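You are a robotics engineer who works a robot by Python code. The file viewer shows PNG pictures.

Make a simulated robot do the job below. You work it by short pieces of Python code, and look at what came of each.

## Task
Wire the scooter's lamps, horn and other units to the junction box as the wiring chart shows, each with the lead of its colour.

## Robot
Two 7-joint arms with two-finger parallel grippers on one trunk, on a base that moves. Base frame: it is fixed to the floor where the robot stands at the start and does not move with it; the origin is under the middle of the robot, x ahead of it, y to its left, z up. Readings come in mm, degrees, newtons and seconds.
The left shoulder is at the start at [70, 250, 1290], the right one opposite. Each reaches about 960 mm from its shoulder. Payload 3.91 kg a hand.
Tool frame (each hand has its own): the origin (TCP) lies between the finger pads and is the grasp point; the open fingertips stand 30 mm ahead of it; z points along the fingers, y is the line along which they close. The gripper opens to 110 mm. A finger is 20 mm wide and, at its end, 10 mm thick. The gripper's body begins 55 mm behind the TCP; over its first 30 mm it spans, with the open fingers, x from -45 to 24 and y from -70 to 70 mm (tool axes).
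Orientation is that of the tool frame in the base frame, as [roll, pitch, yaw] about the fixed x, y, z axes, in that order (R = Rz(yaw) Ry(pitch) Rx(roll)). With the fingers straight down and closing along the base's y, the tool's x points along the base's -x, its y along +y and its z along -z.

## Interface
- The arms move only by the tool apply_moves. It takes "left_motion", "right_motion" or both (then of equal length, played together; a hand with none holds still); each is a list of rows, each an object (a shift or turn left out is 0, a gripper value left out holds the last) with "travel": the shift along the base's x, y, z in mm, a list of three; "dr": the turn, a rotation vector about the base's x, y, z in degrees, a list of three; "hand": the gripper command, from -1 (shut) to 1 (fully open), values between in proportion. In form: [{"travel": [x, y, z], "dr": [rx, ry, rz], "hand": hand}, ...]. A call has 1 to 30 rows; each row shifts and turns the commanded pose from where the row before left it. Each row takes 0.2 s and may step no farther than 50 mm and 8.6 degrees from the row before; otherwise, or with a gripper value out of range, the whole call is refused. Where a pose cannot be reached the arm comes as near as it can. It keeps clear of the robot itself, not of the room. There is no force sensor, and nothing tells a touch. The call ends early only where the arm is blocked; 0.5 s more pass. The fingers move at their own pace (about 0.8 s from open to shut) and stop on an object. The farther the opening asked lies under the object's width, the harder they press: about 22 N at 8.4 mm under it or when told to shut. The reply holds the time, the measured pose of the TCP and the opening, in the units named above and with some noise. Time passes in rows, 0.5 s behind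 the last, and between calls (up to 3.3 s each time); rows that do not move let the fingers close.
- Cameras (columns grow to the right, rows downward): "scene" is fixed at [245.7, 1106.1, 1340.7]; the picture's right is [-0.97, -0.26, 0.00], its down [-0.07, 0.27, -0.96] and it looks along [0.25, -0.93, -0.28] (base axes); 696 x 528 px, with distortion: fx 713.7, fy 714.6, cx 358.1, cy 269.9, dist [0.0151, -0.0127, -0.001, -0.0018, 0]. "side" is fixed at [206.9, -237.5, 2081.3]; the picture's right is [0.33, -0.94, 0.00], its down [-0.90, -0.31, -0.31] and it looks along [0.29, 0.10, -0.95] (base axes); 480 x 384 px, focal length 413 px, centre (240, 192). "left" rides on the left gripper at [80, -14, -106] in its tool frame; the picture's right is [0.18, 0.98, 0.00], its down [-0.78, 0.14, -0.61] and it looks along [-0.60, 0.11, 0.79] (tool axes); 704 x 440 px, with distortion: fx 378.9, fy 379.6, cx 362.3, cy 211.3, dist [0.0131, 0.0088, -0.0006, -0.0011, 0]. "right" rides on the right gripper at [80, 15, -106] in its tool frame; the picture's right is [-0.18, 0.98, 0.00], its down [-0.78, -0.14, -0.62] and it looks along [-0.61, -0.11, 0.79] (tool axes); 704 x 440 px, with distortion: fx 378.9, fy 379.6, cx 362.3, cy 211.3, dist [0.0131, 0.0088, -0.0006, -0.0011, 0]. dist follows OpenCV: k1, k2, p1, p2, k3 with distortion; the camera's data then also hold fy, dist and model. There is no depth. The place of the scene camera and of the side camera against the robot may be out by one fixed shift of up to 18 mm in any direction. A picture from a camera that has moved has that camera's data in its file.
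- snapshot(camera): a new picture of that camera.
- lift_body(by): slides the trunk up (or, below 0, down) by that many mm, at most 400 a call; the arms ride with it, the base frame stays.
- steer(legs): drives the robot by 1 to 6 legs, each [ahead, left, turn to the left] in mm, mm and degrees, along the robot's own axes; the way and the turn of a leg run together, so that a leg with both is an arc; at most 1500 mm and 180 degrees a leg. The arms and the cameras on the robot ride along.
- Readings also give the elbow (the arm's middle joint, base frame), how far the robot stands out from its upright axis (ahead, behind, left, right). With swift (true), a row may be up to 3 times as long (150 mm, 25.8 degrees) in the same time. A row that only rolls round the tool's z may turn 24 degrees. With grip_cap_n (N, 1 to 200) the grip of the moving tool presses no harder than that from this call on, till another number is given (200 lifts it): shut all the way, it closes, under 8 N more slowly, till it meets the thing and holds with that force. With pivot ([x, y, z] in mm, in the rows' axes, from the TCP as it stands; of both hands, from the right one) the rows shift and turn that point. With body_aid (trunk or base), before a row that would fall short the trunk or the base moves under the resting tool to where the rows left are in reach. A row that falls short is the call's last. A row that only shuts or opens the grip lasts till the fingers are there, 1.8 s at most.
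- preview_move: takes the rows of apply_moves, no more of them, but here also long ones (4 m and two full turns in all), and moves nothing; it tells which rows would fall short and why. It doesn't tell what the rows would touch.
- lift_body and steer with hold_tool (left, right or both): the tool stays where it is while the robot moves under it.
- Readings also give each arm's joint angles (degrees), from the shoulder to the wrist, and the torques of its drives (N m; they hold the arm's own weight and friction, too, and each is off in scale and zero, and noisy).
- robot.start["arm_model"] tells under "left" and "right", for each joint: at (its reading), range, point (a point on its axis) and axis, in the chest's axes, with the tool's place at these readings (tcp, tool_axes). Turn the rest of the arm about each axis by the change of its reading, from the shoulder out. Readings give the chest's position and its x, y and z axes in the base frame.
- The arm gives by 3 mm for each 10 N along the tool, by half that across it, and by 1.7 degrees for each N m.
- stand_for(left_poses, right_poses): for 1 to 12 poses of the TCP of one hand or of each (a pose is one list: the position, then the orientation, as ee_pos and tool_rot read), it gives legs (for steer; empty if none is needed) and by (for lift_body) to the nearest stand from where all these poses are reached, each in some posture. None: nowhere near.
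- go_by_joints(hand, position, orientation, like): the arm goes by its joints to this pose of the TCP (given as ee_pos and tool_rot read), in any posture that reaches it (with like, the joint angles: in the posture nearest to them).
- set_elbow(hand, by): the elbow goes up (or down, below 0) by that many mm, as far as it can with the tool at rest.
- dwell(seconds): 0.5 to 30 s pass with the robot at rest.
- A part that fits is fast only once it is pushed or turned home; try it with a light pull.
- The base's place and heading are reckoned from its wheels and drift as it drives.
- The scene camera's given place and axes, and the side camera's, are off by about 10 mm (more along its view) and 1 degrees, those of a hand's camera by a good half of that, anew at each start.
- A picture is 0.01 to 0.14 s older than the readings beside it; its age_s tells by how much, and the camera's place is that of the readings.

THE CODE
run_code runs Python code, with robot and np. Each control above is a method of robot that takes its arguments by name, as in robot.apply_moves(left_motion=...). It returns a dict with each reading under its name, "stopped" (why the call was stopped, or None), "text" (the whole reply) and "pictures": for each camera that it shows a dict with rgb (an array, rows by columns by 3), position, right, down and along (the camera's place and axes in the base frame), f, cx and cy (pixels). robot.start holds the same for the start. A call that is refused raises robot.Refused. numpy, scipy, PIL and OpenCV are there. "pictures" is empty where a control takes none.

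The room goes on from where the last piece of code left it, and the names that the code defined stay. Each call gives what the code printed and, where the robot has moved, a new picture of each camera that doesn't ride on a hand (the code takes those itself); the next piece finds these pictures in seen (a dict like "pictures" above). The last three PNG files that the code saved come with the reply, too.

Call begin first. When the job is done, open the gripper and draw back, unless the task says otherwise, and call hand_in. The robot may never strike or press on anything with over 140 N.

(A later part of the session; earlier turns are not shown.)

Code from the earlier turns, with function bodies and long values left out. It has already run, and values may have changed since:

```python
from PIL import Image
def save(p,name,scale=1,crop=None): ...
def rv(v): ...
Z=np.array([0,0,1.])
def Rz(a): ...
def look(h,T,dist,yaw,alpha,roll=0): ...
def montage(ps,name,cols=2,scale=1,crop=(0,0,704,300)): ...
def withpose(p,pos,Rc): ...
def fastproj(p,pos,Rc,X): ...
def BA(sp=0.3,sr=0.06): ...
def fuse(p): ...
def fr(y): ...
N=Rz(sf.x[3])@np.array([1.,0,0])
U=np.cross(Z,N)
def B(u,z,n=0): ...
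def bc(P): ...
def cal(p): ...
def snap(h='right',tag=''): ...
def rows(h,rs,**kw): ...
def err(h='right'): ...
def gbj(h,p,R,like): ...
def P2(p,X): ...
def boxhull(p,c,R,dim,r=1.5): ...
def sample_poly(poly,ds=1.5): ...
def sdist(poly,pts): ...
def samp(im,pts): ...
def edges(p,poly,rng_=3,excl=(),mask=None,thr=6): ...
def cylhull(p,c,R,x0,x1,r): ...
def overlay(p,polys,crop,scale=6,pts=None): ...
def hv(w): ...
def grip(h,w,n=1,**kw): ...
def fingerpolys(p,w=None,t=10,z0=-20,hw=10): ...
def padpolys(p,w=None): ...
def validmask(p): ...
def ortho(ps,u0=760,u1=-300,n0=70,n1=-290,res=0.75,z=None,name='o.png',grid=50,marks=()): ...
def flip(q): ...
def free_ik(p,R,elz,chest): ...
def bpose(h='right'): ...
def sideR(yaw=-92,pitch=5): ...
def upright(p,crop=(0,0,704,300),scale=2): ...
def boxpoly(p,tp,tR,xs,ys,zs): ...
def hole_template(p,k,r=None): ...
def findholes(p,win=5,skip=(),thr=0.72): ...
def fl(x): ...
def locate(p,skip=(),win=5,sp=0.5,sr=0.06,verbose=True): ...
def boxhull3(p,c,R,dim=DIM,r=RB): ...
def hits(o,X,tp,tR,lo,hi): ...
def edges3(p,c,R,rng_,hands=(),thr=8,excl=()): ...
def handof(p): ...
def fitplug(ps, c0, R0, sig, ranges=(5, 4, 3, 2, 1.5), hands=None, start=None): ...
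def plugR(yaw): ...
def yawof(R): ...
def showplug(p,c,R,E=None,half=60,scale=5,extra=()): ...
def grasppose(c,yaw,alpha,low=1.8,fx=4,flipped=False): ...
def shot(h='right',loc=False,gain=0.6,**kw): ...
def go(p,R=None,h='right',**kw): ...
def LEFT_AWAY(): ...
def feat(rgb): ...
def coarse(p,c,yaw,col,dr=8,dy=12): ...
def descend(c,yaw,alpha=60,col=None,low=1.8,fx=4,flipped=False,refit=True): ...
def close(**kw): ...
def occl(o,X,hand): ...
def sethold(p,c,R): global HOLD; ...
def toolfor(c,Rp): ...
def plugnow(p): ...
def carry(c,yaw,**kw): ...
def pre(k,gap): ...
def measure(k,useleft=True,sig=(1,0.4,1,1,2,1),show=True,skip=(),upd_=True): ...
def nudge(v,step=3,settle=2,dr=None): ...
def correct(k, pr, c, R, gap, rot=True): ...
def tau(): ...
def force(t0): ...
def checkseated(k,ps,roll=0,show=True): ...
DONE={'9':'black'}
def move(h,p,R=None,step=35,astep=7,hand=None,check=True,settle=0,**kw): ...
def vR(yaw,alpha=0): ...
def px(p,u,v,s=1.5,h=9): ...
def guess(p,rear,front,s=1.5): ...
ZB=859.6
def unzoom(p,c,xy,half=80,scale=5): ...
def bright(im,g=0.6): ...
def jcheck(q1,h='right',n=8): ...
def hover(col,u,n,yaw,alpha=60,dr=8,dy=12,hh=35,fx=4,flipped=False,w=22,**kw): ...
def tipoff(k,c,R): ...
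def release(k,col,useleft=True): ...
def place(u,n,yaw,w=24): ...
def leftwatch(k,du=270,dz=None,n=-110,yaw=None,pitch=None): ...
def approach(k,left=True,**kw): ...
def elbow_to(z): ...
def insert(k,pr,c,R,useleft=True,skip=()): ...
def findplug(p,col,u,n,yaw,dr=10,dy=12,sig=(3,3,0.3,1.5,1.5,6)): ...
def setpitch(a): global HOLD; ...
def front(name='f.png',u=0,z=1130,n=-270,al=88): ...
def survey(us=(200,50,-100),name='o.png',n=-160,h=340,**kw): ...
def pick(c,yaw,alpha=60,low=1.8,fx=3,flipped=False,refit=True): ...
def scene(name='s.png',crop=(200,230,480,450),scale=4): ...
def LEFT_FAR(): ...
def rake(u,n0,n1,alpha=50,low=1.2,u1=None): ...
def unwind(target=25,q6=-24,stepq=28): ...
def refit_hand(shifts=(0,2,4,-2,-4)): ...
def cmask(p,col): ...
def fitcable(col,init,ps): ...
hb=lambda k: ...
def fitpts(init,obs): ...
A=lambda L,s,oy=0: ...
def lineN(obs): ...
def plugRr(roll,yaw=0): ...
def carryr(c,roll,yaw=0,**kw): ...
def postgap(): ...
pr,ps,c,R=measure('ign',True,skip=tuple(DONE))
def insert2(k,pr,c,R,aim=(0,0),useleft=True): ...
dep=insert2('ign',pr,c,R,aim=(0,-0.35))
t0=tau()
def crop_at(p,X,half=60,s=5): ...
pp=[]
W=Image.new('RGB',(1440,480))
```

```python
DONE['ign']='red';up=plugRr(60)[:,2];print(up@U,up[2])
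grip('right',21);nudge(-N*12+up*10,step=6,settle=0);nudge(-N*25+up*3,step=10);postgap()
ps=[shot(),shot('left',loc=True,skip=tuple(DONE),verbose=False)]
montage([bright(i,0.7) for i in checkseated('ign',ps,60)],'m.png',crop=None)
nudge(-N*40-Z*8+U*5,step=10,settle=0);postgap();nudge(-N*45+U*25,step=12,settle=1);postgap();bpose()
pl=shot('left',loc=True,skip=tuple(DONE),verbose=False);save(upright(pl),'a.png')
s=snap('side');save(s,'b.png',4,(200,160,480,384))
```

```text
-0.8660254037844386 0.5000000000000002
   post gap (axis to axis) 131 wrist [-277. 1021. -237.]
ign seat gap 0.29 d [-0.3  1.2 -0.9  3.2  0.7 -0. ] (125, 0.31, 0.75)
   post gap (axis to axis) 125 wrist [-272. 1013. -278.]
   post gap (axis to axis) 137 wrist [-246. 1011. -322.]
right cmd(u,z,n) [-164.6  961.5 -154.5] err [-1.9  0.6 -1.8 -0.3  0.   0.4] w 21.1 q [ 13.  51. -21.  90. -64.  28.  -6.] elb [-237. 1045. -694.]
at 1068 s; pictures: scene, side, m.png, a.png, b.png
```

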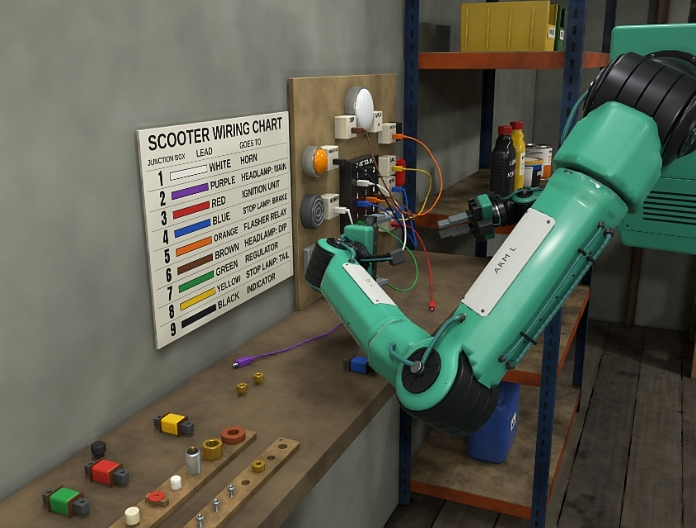

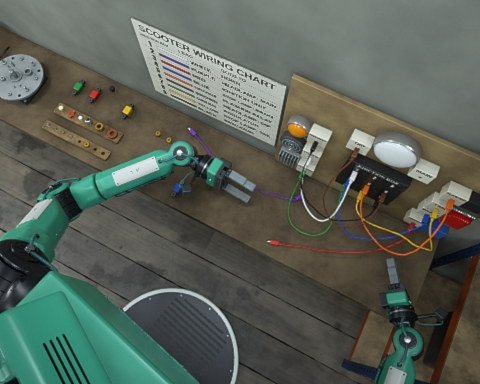

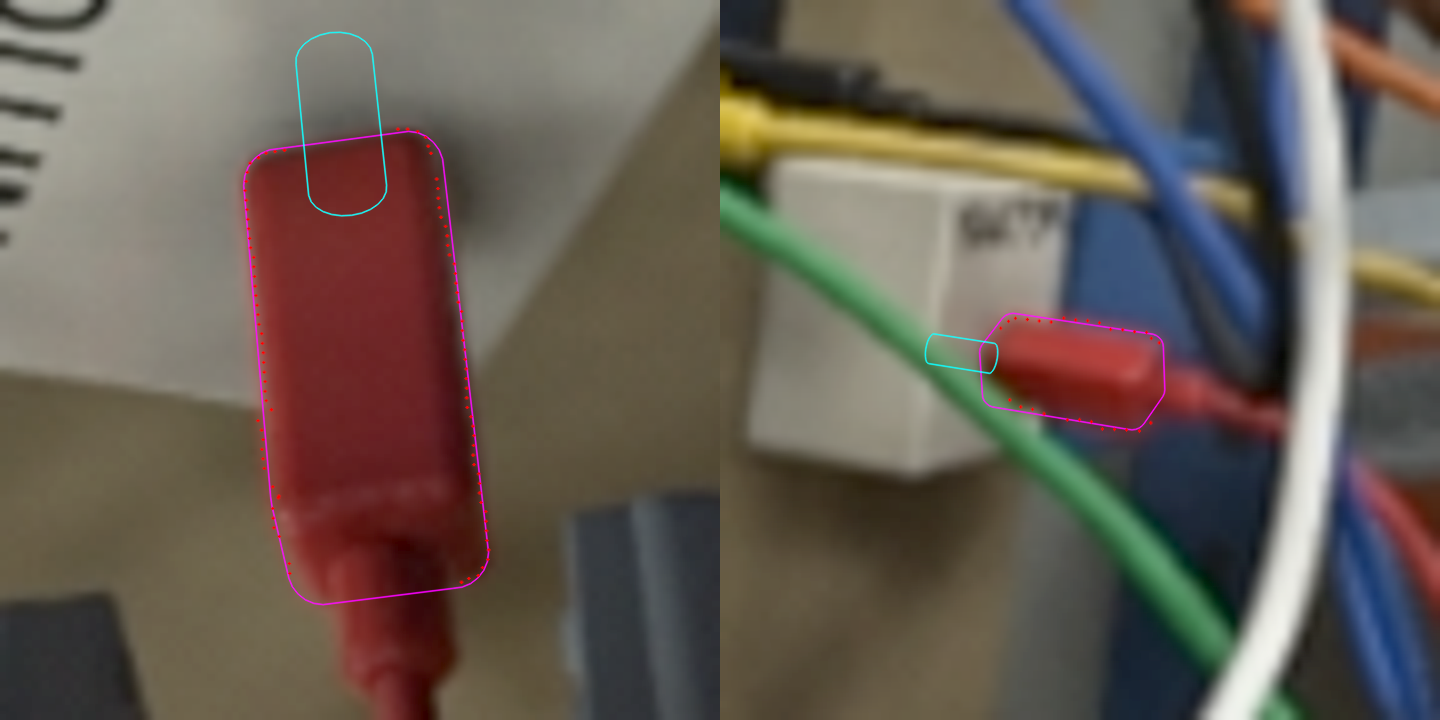

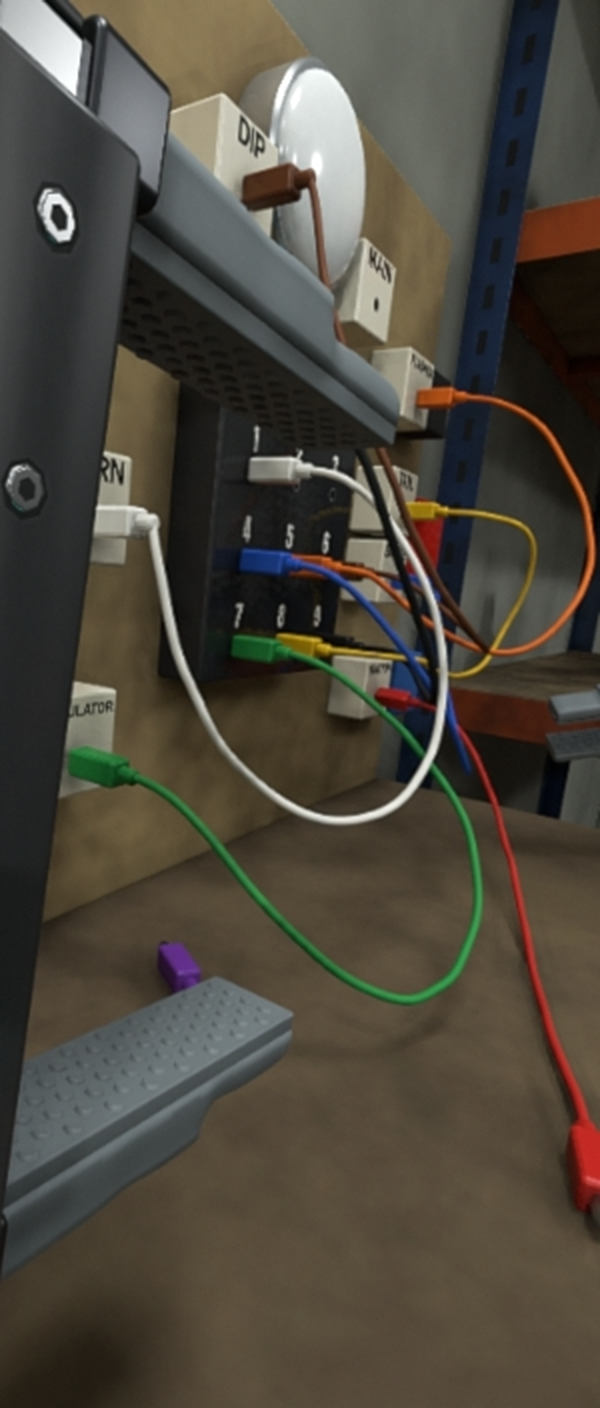

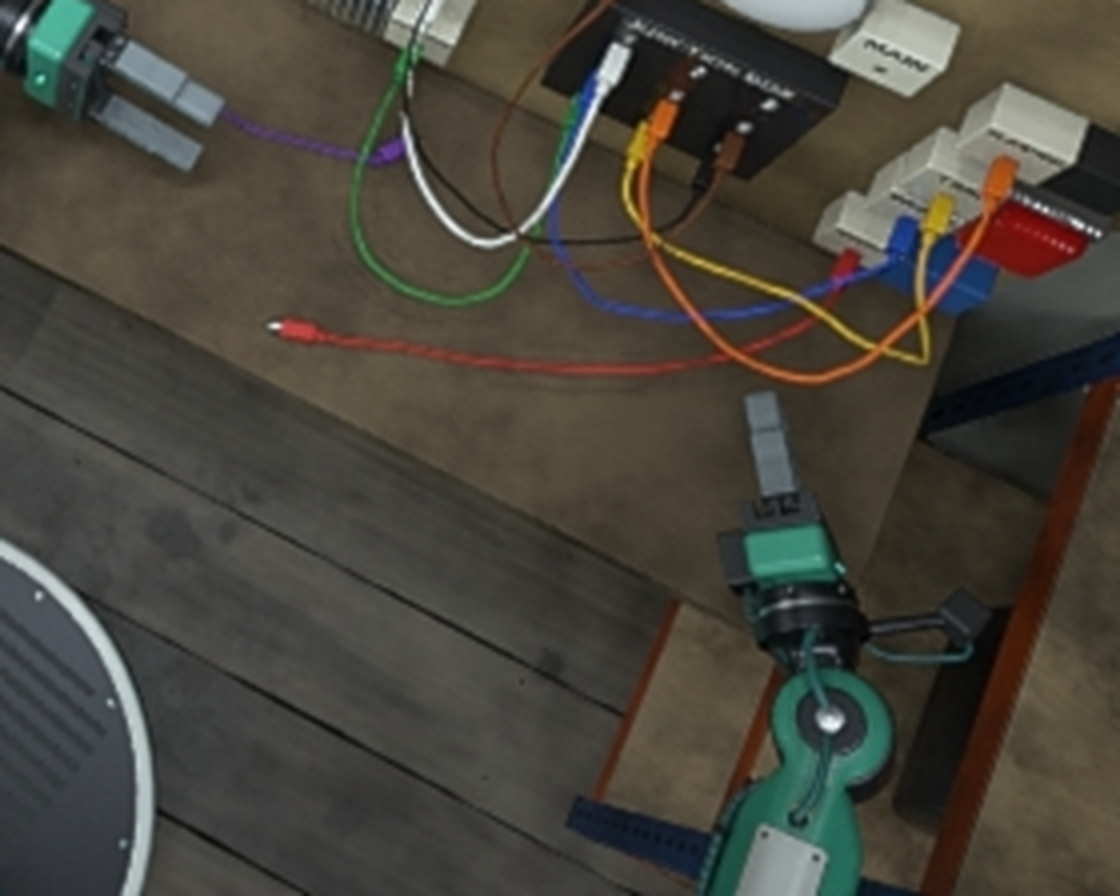

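```python
LEFT_AWAY();LEFT_FAR()
Rr=lambda r:rv(N*r)@vR(0,60)
move('right',B(-120,975,-195),Rr(60),step=15,settle=0);elbow_to(1190);postgap()
move('right',B(-40,1000,-215),Rr(25),step=15,astep=5,settle=0);bpose()
move('right',B(60,1030,-235),Rr(0),step=20,astep=5,settle=0);bpose()
```

```text
right cmd(u,z,n) [-120.  975. -195.] err [-1.6 -0.5 -0.9 -0.6  0.2  0.3] w 21.1 q [ 41.  71. -72. 102.  39.  11. -90.] elb [-303. 1182. -681.]
   post gap (axis to axis) 157 wrist [-200. 1026. -363.]
right cmd(u,z,n) [ -40. 1000. -215.] err [-0.9 -1.5  2.5 -0.8  0.2 -0.2] w 21.1 q [  22.   63.  -44.  122.   19.  -32. -108.] elb [-283. 1116. -693.]
right cmd(u,z,n) [  60. 1030. -235.] err [-1.   0.2  1.7 -0.8 -0.  -0.1] w 21.1 q [  30.   48.  -55.  133.    2.  -69. -120.] elb [-231. 1055. -620.]
at 1080 s; pictures: scene, side
```

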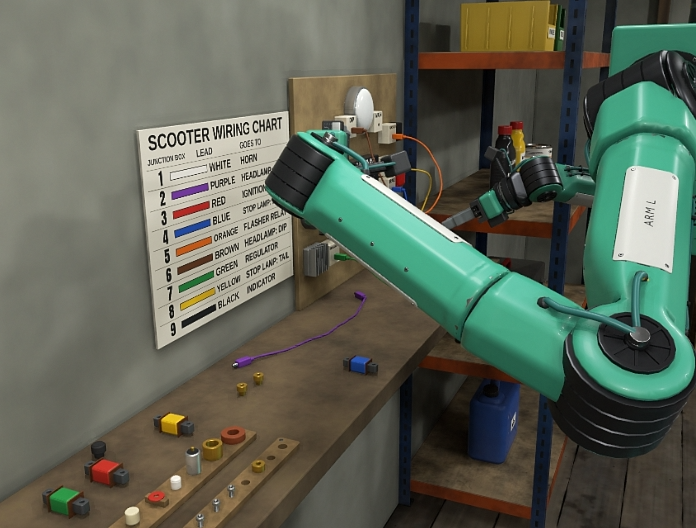

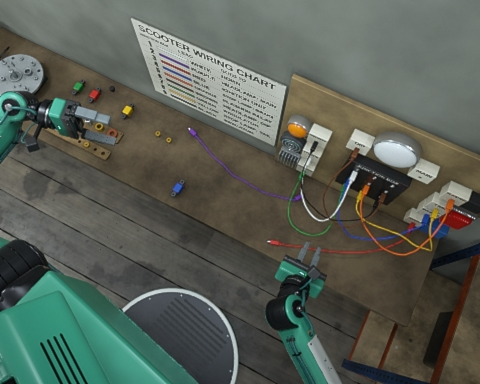

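```python
p_,R_=look('right',B(150,860,-170),300,0,45,0);move('right',p_,R_,hand=1,settle=1);bpose();p=shot();ortho([p],u0=350,u1=-100,n0=-50,n1=-290,res=0.4)
save(p,'a.png',1.5)
```

```text
right cmd(u,z,n) [ 141.2 1009.6 -253.5] err [-2.8  0.5  1.7 -0.8  0.2  0. ] w 109.8 q [  34.   34.  -59.  132.   11.  -90. -123.] elb [-166. 1016. -551.]
at 1081 s; pictures: scene, side, o.png, a.png
```

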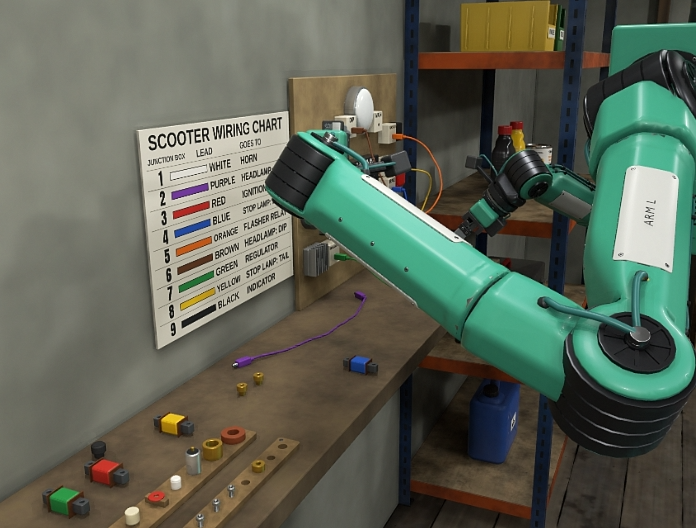

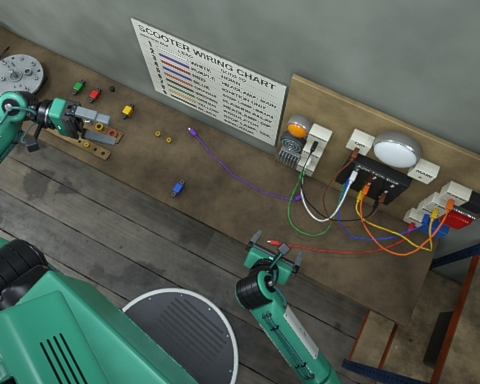

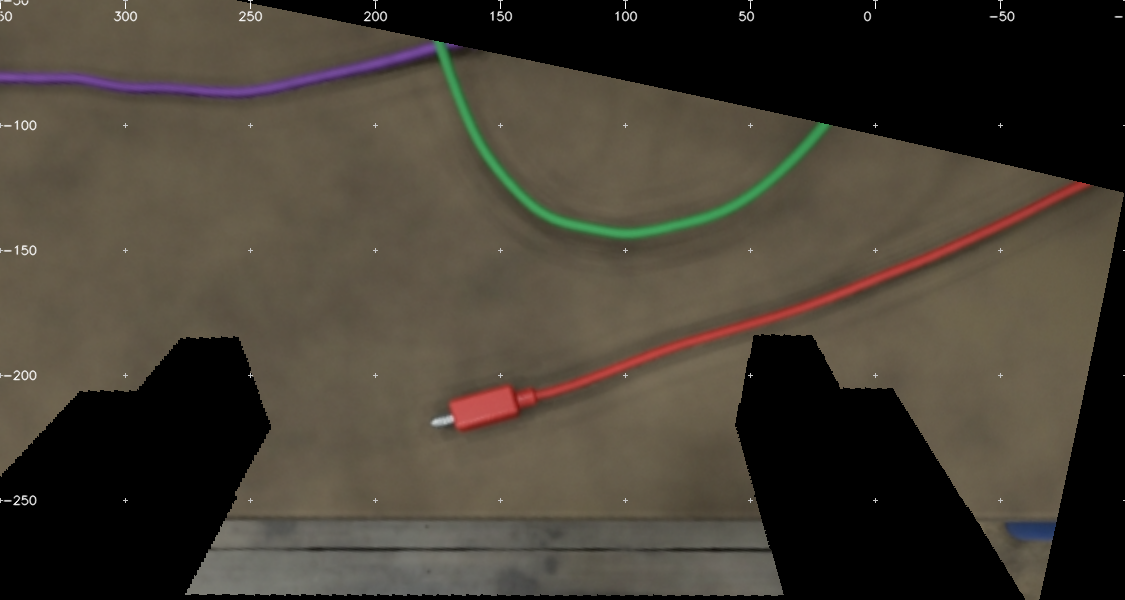

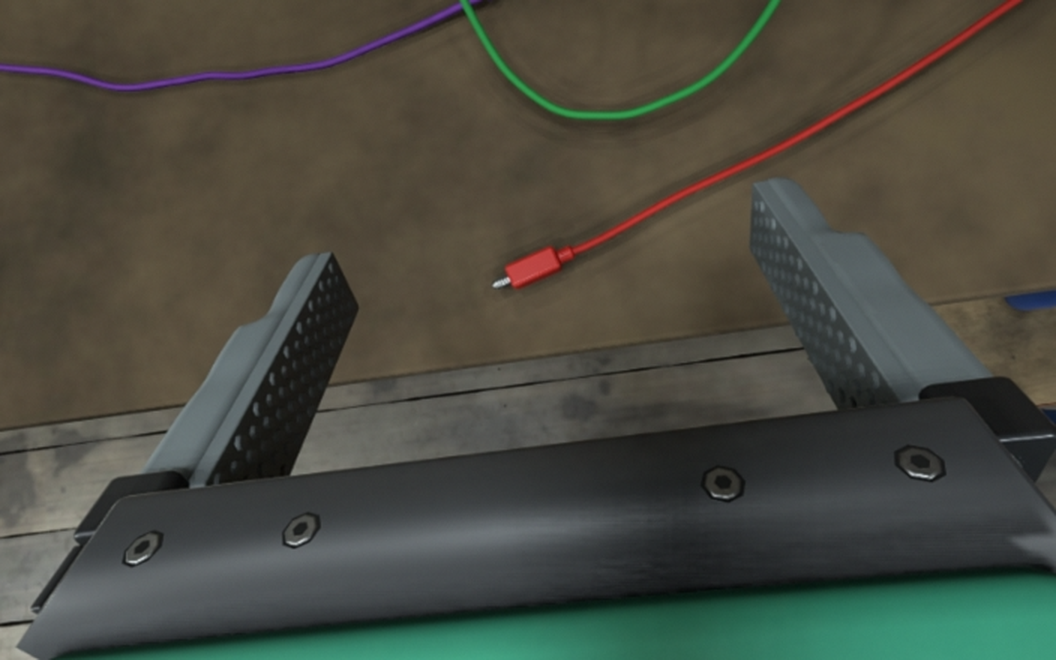

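```python
move('right',B(185,975,-235),vR(-45,12),hand=hv(22),settle=0);bpose()
c,yaw=hover('red',157,-213,103,alpha=0,fx=0,flipped=True);print(bc(c),yaw)
```

```text
right cmd(u,z,n) [ 185.  975. -235.] err [-0.7 -0.5  0.3 -0.3  0.7  0.2] w 21.6 q [  46.   18.  -61.  110.   40. -116.  -79.] elb [ -84. 1032. -445.]
right cmd(u,z,n) [ 157.5  924.7 -210.1] err [-2.  -1.3 -0.4  0.2  0.5  0.4] w 21.6 q [  48.   23.  -62.  100.   53. -103.  -53.] elb [-117. 1051. -455.]
plug [ 156.9  865.6 -213.6] yaw 104.8 d [ 0.1  0.6  0.   1.2  0.1 -2.2] (104, 0.15, 0.94)
[ 156.94  865.6  -213.59] 104.77507530156025
at 1085 s; pictures: scene, side, b.png
```

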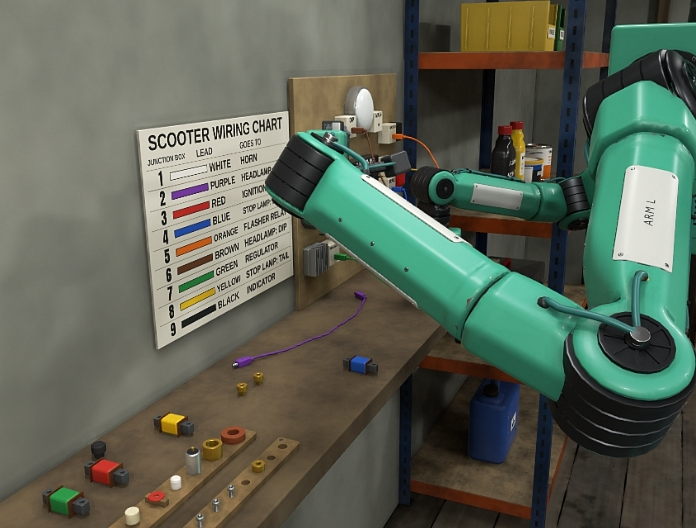

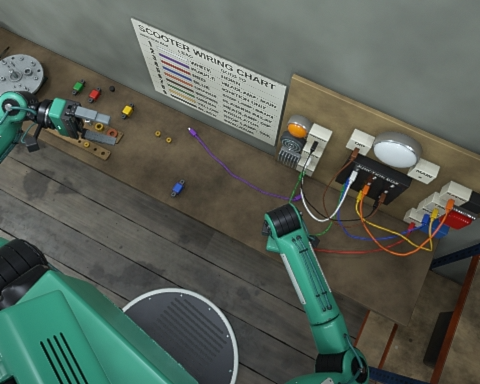

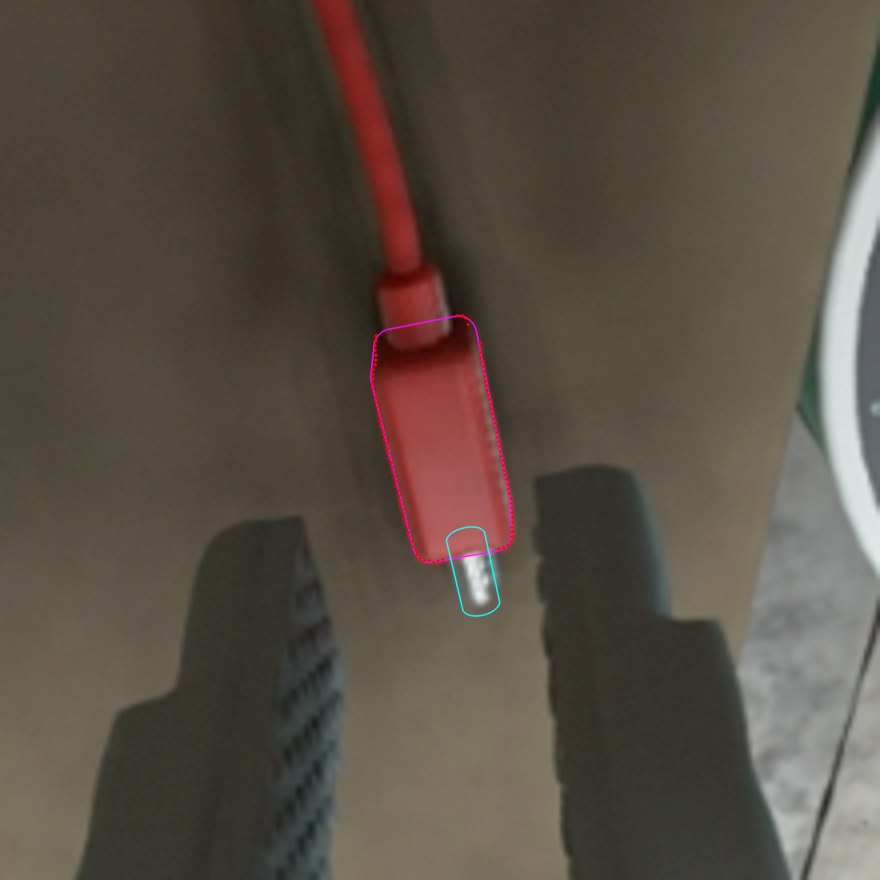

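```python
c,yaw=pick(c,yaw,alpha=0,low=3,fx=0,flipped=True)
b=bc(c);carry(B(b[0]-10,ZB+18,b[2]+4),yaw-8,step=10,settle=0)
carry(B(132,ZB+18,-200),55,step=10,astep=5,settle=0)
carry(B(118,ZB+16,-190),12,step=10,astep=5,settle=1);bpose()
p=place(118,-190,12)
```

```text
refit [ 0.2 -0.4  0.   0.7  0.4  0.5] (115, 0.15, 0.92)
at grasp: off [-0.   0.2  1.7]
width 11.3
in hand [-0.1 -0.   0.4 -0.2 -0.2  0.9] (69, 0.28, 0.81)
hold [ 0.38  0.42 28.47] pitch -179.8
right cmd(u,z,n) [ 117.7  902.9 -188.4] err [-1.7  0.   1.1  0.3  0.2  0.6] w 11.3 q [  40.   21.  -51.   95.   45. -105.   27.] elb [ -99. 1014. -478.]
at 1095 s; pictures: scene, side, b.png, a.png
```

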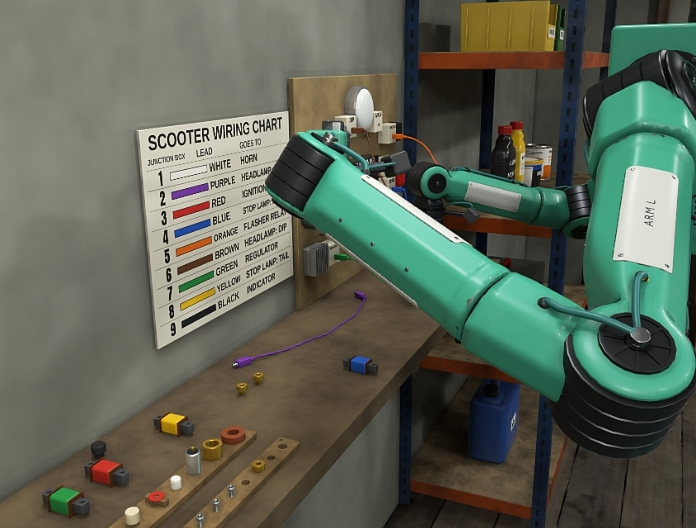

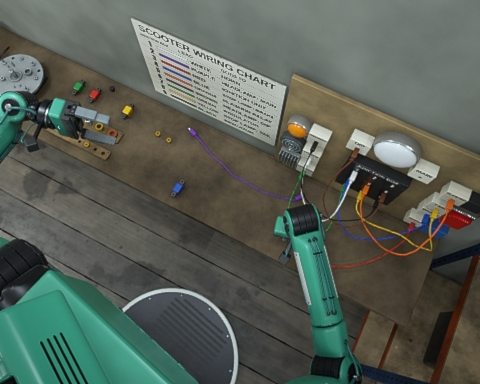

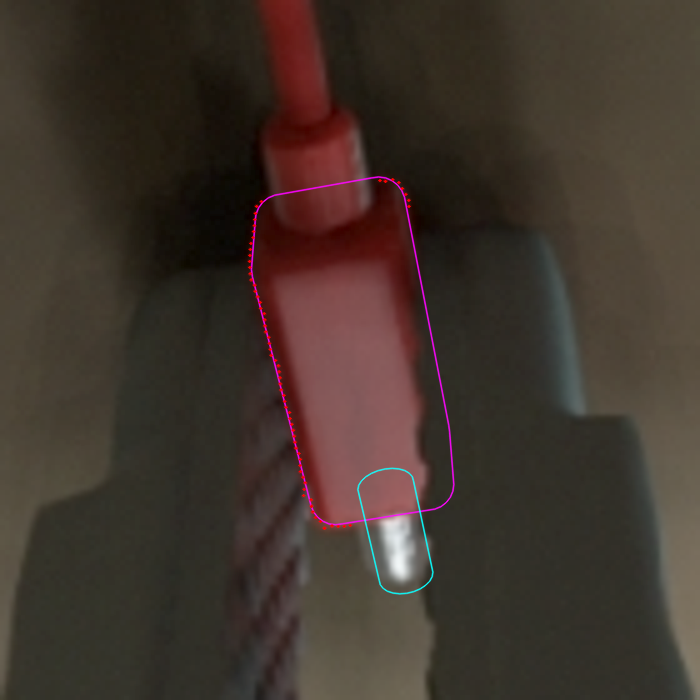

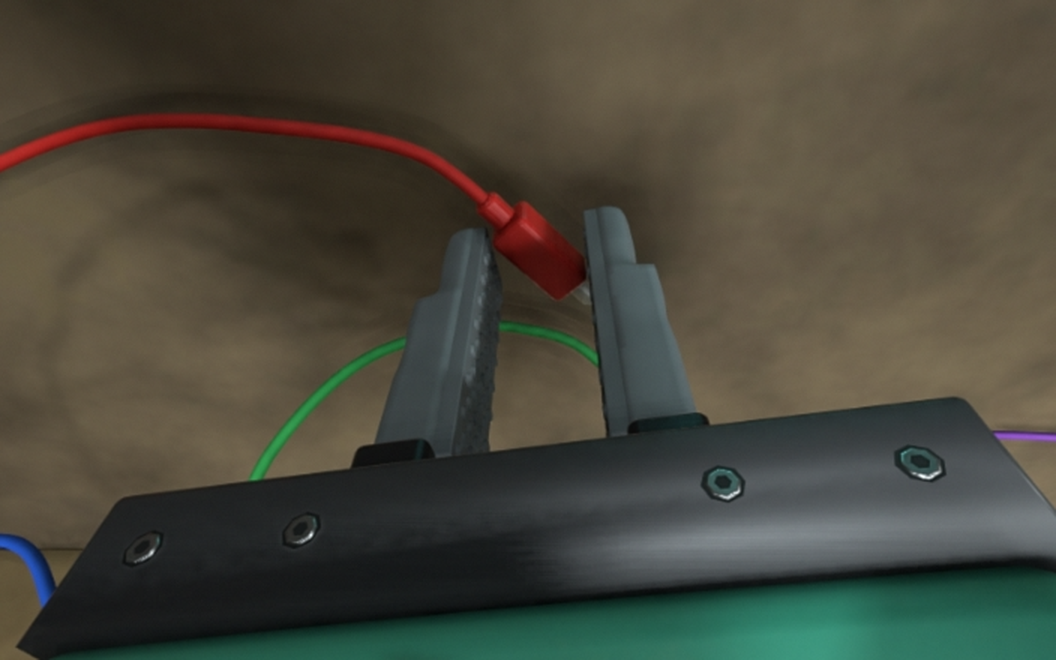

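```python
nudge(-Z*30,step=8,settle=1);p=shot();save(p,'b.png',1.2)
grip('right',60);nudge(Z*35,step=12,settle=1);p=shot();save(p,'a.png',1.5)
```

```text
at 1098 s; pictures: scene, side, b.png, a.png
```

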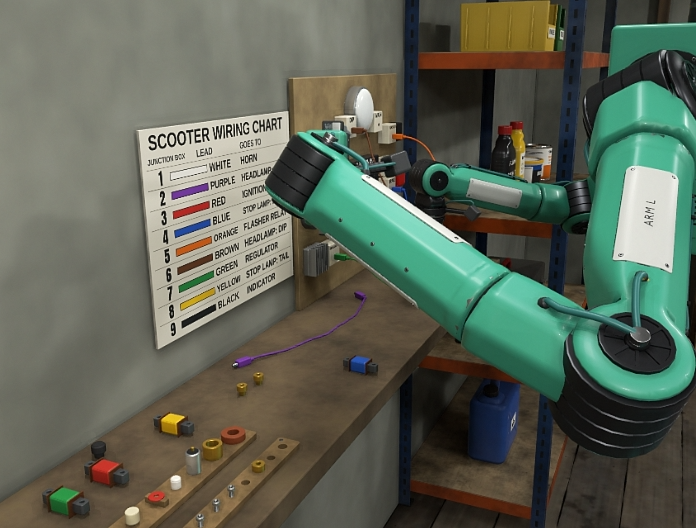

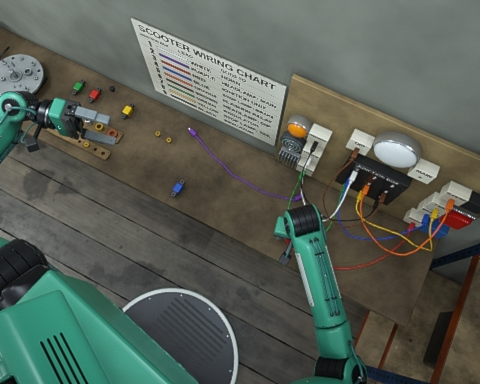

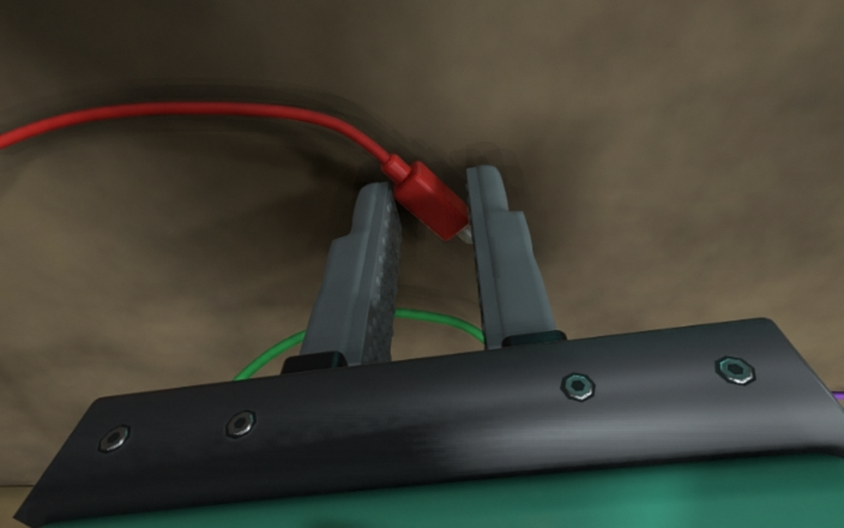

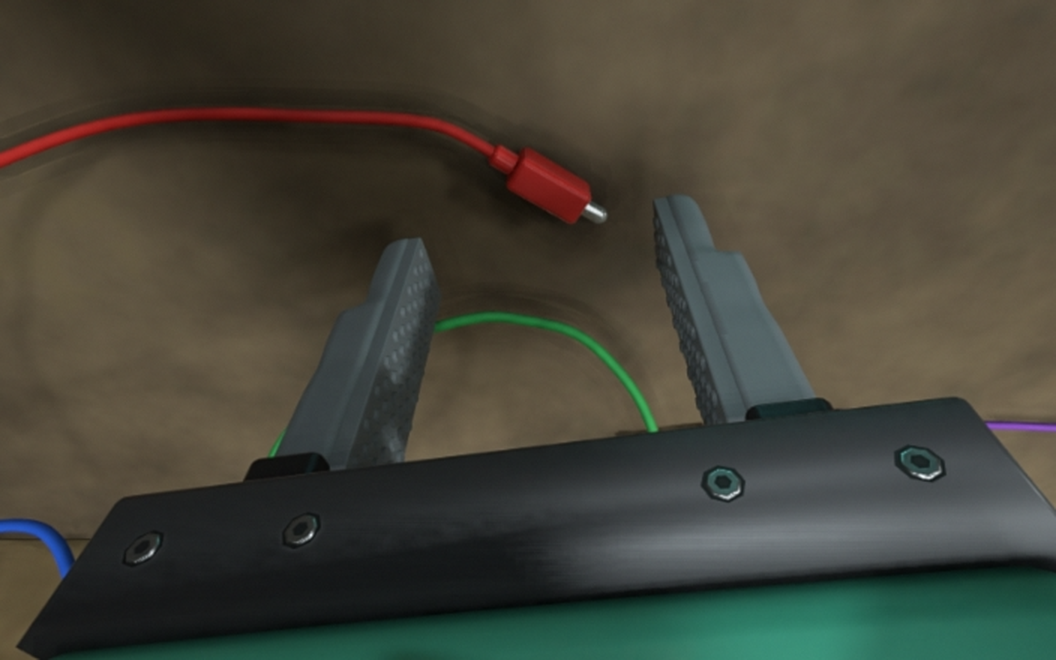

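```python
c,Rp,E=findplug(p,'red',120,-191,58,10,15);b=bc(c);y0=yawof(Rp)
move('right',B(170,960,-230),vR(-85,0),hand=hv(28),settle=0)
move('right',B(140,960,-235),vR(0,45),settle=0);elbow_to(1030)
yg=max(y0-14,35);g,R=grasppose(c,yg,60,1.5,3);go(g+Z*35-15*(Rz(yg)@N),R,step=15,astep=5,settle=1);bpose();postgap()
p=shot(gain=0.7);c,Rp,E=findplug(p,'red',b[0],b[2],y0,6,8);save(bright(showplug(p,c,Rp,E,half=110,scale=4),0.75),'b.png')
```

```text
plug [ 120.   865.9 -189.8] yaw 60.3 d [ 0.4  0.2  0.3  2.6 -0.4 -2.7] (107, 0.16, 0.98)
right cmd(u,z,n) [ 140.  960. -235.] err [-0.3 -0.5  1.4 -0.4  0.2 -0. ] w 28.3 q [  38.   36.  -68.  125.    9.  -81. -117.] elb [-182. 1035. -543.]
right cmd(u,z,n) [  93.9  918.4 -216.7] err [-1.5 -1.   0.6 -0.6 -0.2 -0. ] w 28.3 q [  60.   55.  -97.  110.   33.   -8. -151.] elb [-274. 1164. -562.]
   post gap (axis to axis) 185 wrist [ -22. 1017. -333.]
plug [ 119.3  865.4 -191.7] yaw 59.8 d [ 0.5  0.2 -0.2 -0.1  0.6 -0.5] (95, 0.2, 0.84)
at 1108 s; pictures: scene, side, b.png
```

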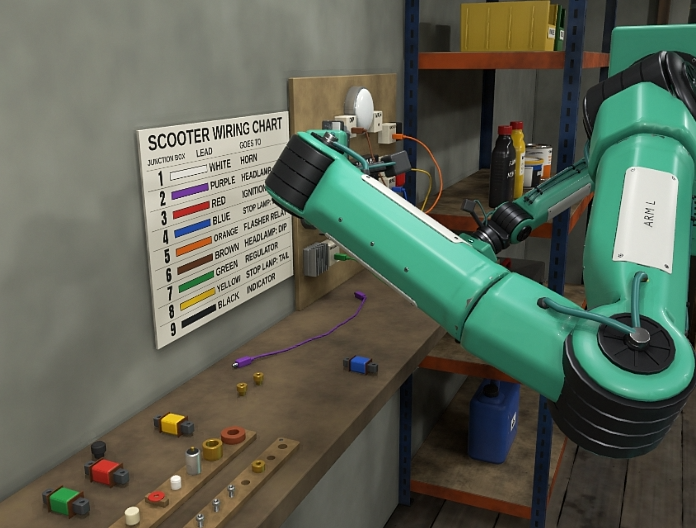

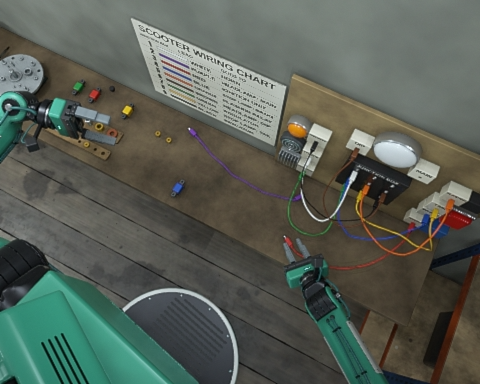

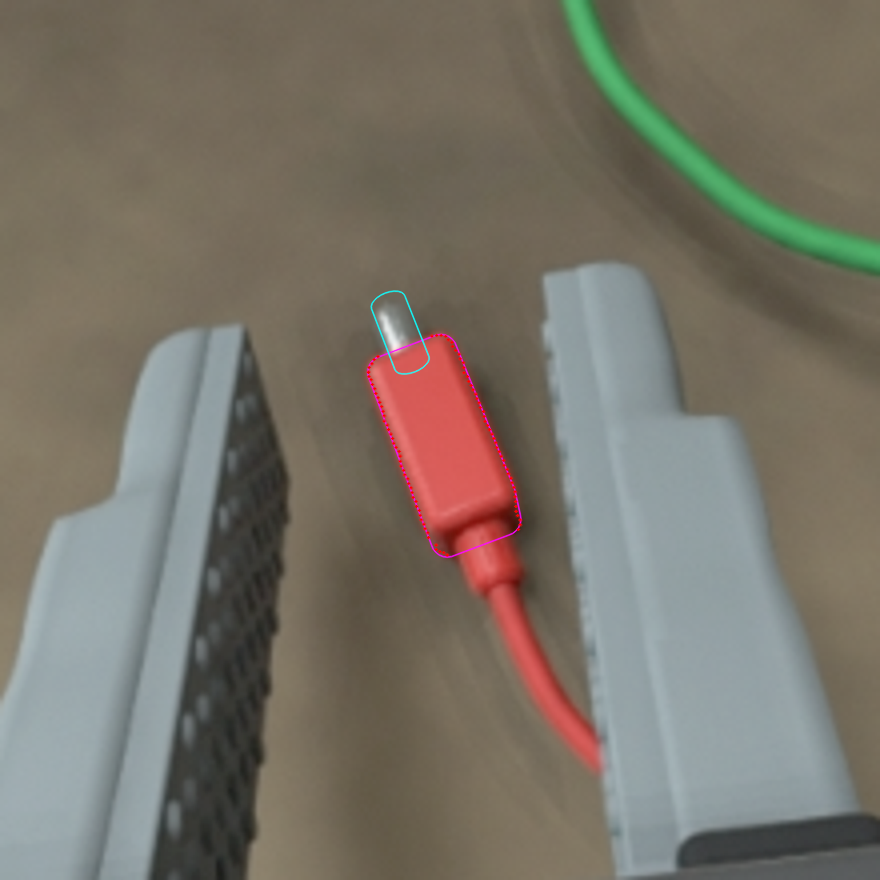

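```python
c,yaw=pick(c,yg,fx=4,refit=False)
b=bc(c);carry(B(b[0]-20,ZB+45,b[2]-3),35,step=12,astep=5,settle=0)
carry(B(40,990,-182),10,step=15,astep=5,settle=1);elbow_to(1060);postgap()
refit_hand()
carry(B(-25,1100,-168),0,step=15,astep=5,settle=1);bpose();postgap()
s=snap('side');save(s,'a.png',4,(200,160,480,384))
```

```text
at grasp: off [ 0.7 -0.2 -0.6]
width 10.8
in hand [ 1.8 -0.5  0.3  0.5 -0.1 -0.2] (61, 0.29, 0.75)
hold [-4.89  0.39 29.63] pitch 60.1
right cmd(u,z,n) [  38.1 1009.2 -204.7] err [-0.1  0.2 -1.7 -0.6 -0.  -0.1] w 10.7 q [  26.   51.  -48.  126.   12.  -52. -133.] elb [-243. 1062. -638.]
   post gap (axis to axis) 261 wrist [  13. 1104. -371.]
0 [-0.   0.   0.   0.1  0.1 -0. ] (63, 0.18, 0.87)
2 [-2.   0.  -0.1  0.1  0.1 -0. ] (63, 0.2, 0.89)
4 [ 0.9 -0.   0.   0.   0.1 -0.2] (47, 0.25, 0.72)
-2 [-1.4  0.   0.   0.1 -0.2 -0.3] (50, 0.17, 0.84)
-4 [ 0.4  0.   0.1  0.1 -0.2 -0.2] (49, 0.19, 0.92)
hold [-4.92  0.57 29.68] pitch 60.2
right cmd(u,z,n) [ -23.2 1119.4 -190.9] err [-0.8 -1.6 -0.1 -0.6 -0.  -0.1] w 10.7 q [  37.   55.  -42.  129.   24.  -65. -131.] elb [-266. 1112. -617.]
   post gap (axis to axis) 227 wrist [ -20. 1217. -359.]
at 1117 s; pictures: scene, side, b.png, a.png
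```

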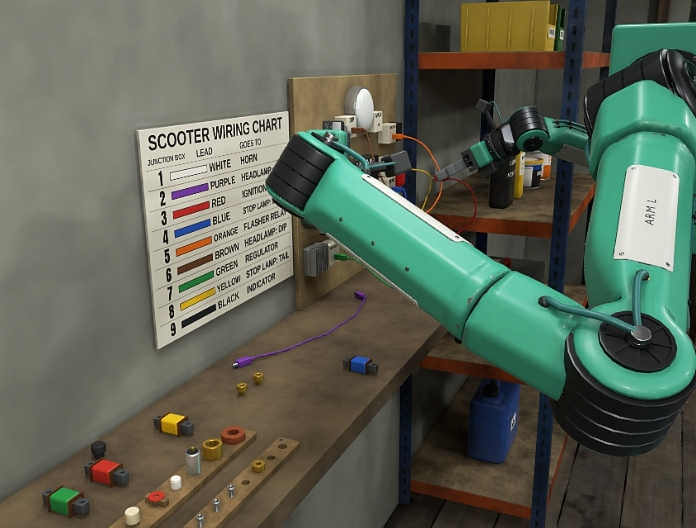

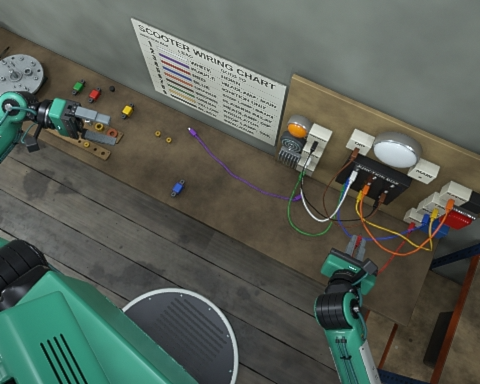

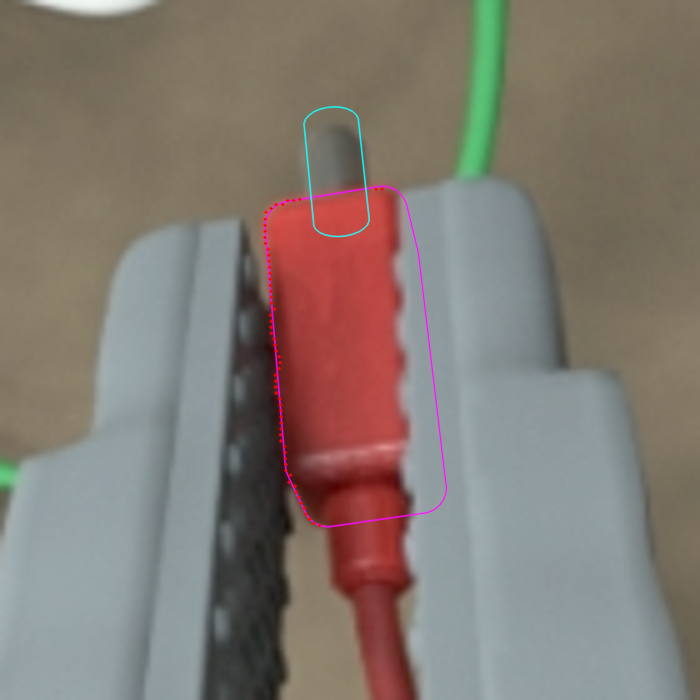

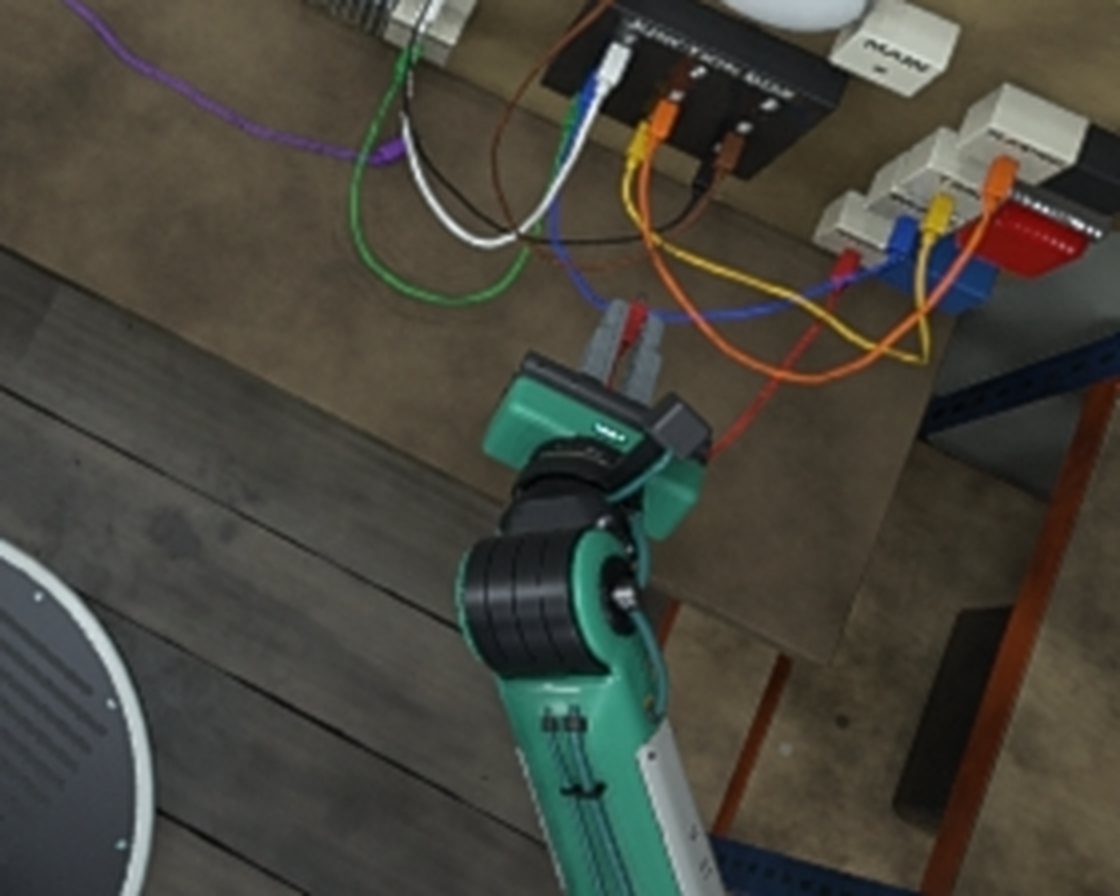

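```python
LEFT_AWAY()
carry(B(-48,1108,-90),0,step=15,settle=0);elbow_to(1070)
pr,ps,c,R=approach('3',dz=55,n=-110);postgap()
```

```text
right cmd(u,z,n) [ -46.2 1127.4 -112.9] err [-0.  -1.1  0.1 -0.6 -0.  -0.1] w 10.7 q [  38.   44.  -33.  116.   28.  -65. -146.] elb [-223. 1071. -563.]
right cmd(u,z,n) [ -46.2 1111.1  -67.9] err [-1.4 -0.8  0.5 -0.7 -0.  -0. ] w 10.7 q [  41.   39.  -36.  107.   27.  -62. -148.] elb [-203. 1069. -539.]
locate {'3': 0.02} shift [ 0.26  0.28  0.21  0.   -0.    0.01]
left cmd(u,z,n) [ 290.  1146.7 -110. ] err [ 1.  -2.8  0.3 -0.   0.1  0.2] w 109.8 q [  39.   34.  -34.  100.  -67.   53. -146.] elb [ 732. 1041. -333.]
3: tip off u -1.46 z -0.44 n -4.89 | yaw 0.6 pitch 0.1 | d [ 0.  -0.1  0.5 -0.5  0.   0.6] (76, 0.22, 0.83) [61, 15] holes [1, 1]
   post gap (axis to axis) 215 wrist [ -45. 1206. -220.]
at 1126 s; pictures: scene, side, m.png, a.png
```

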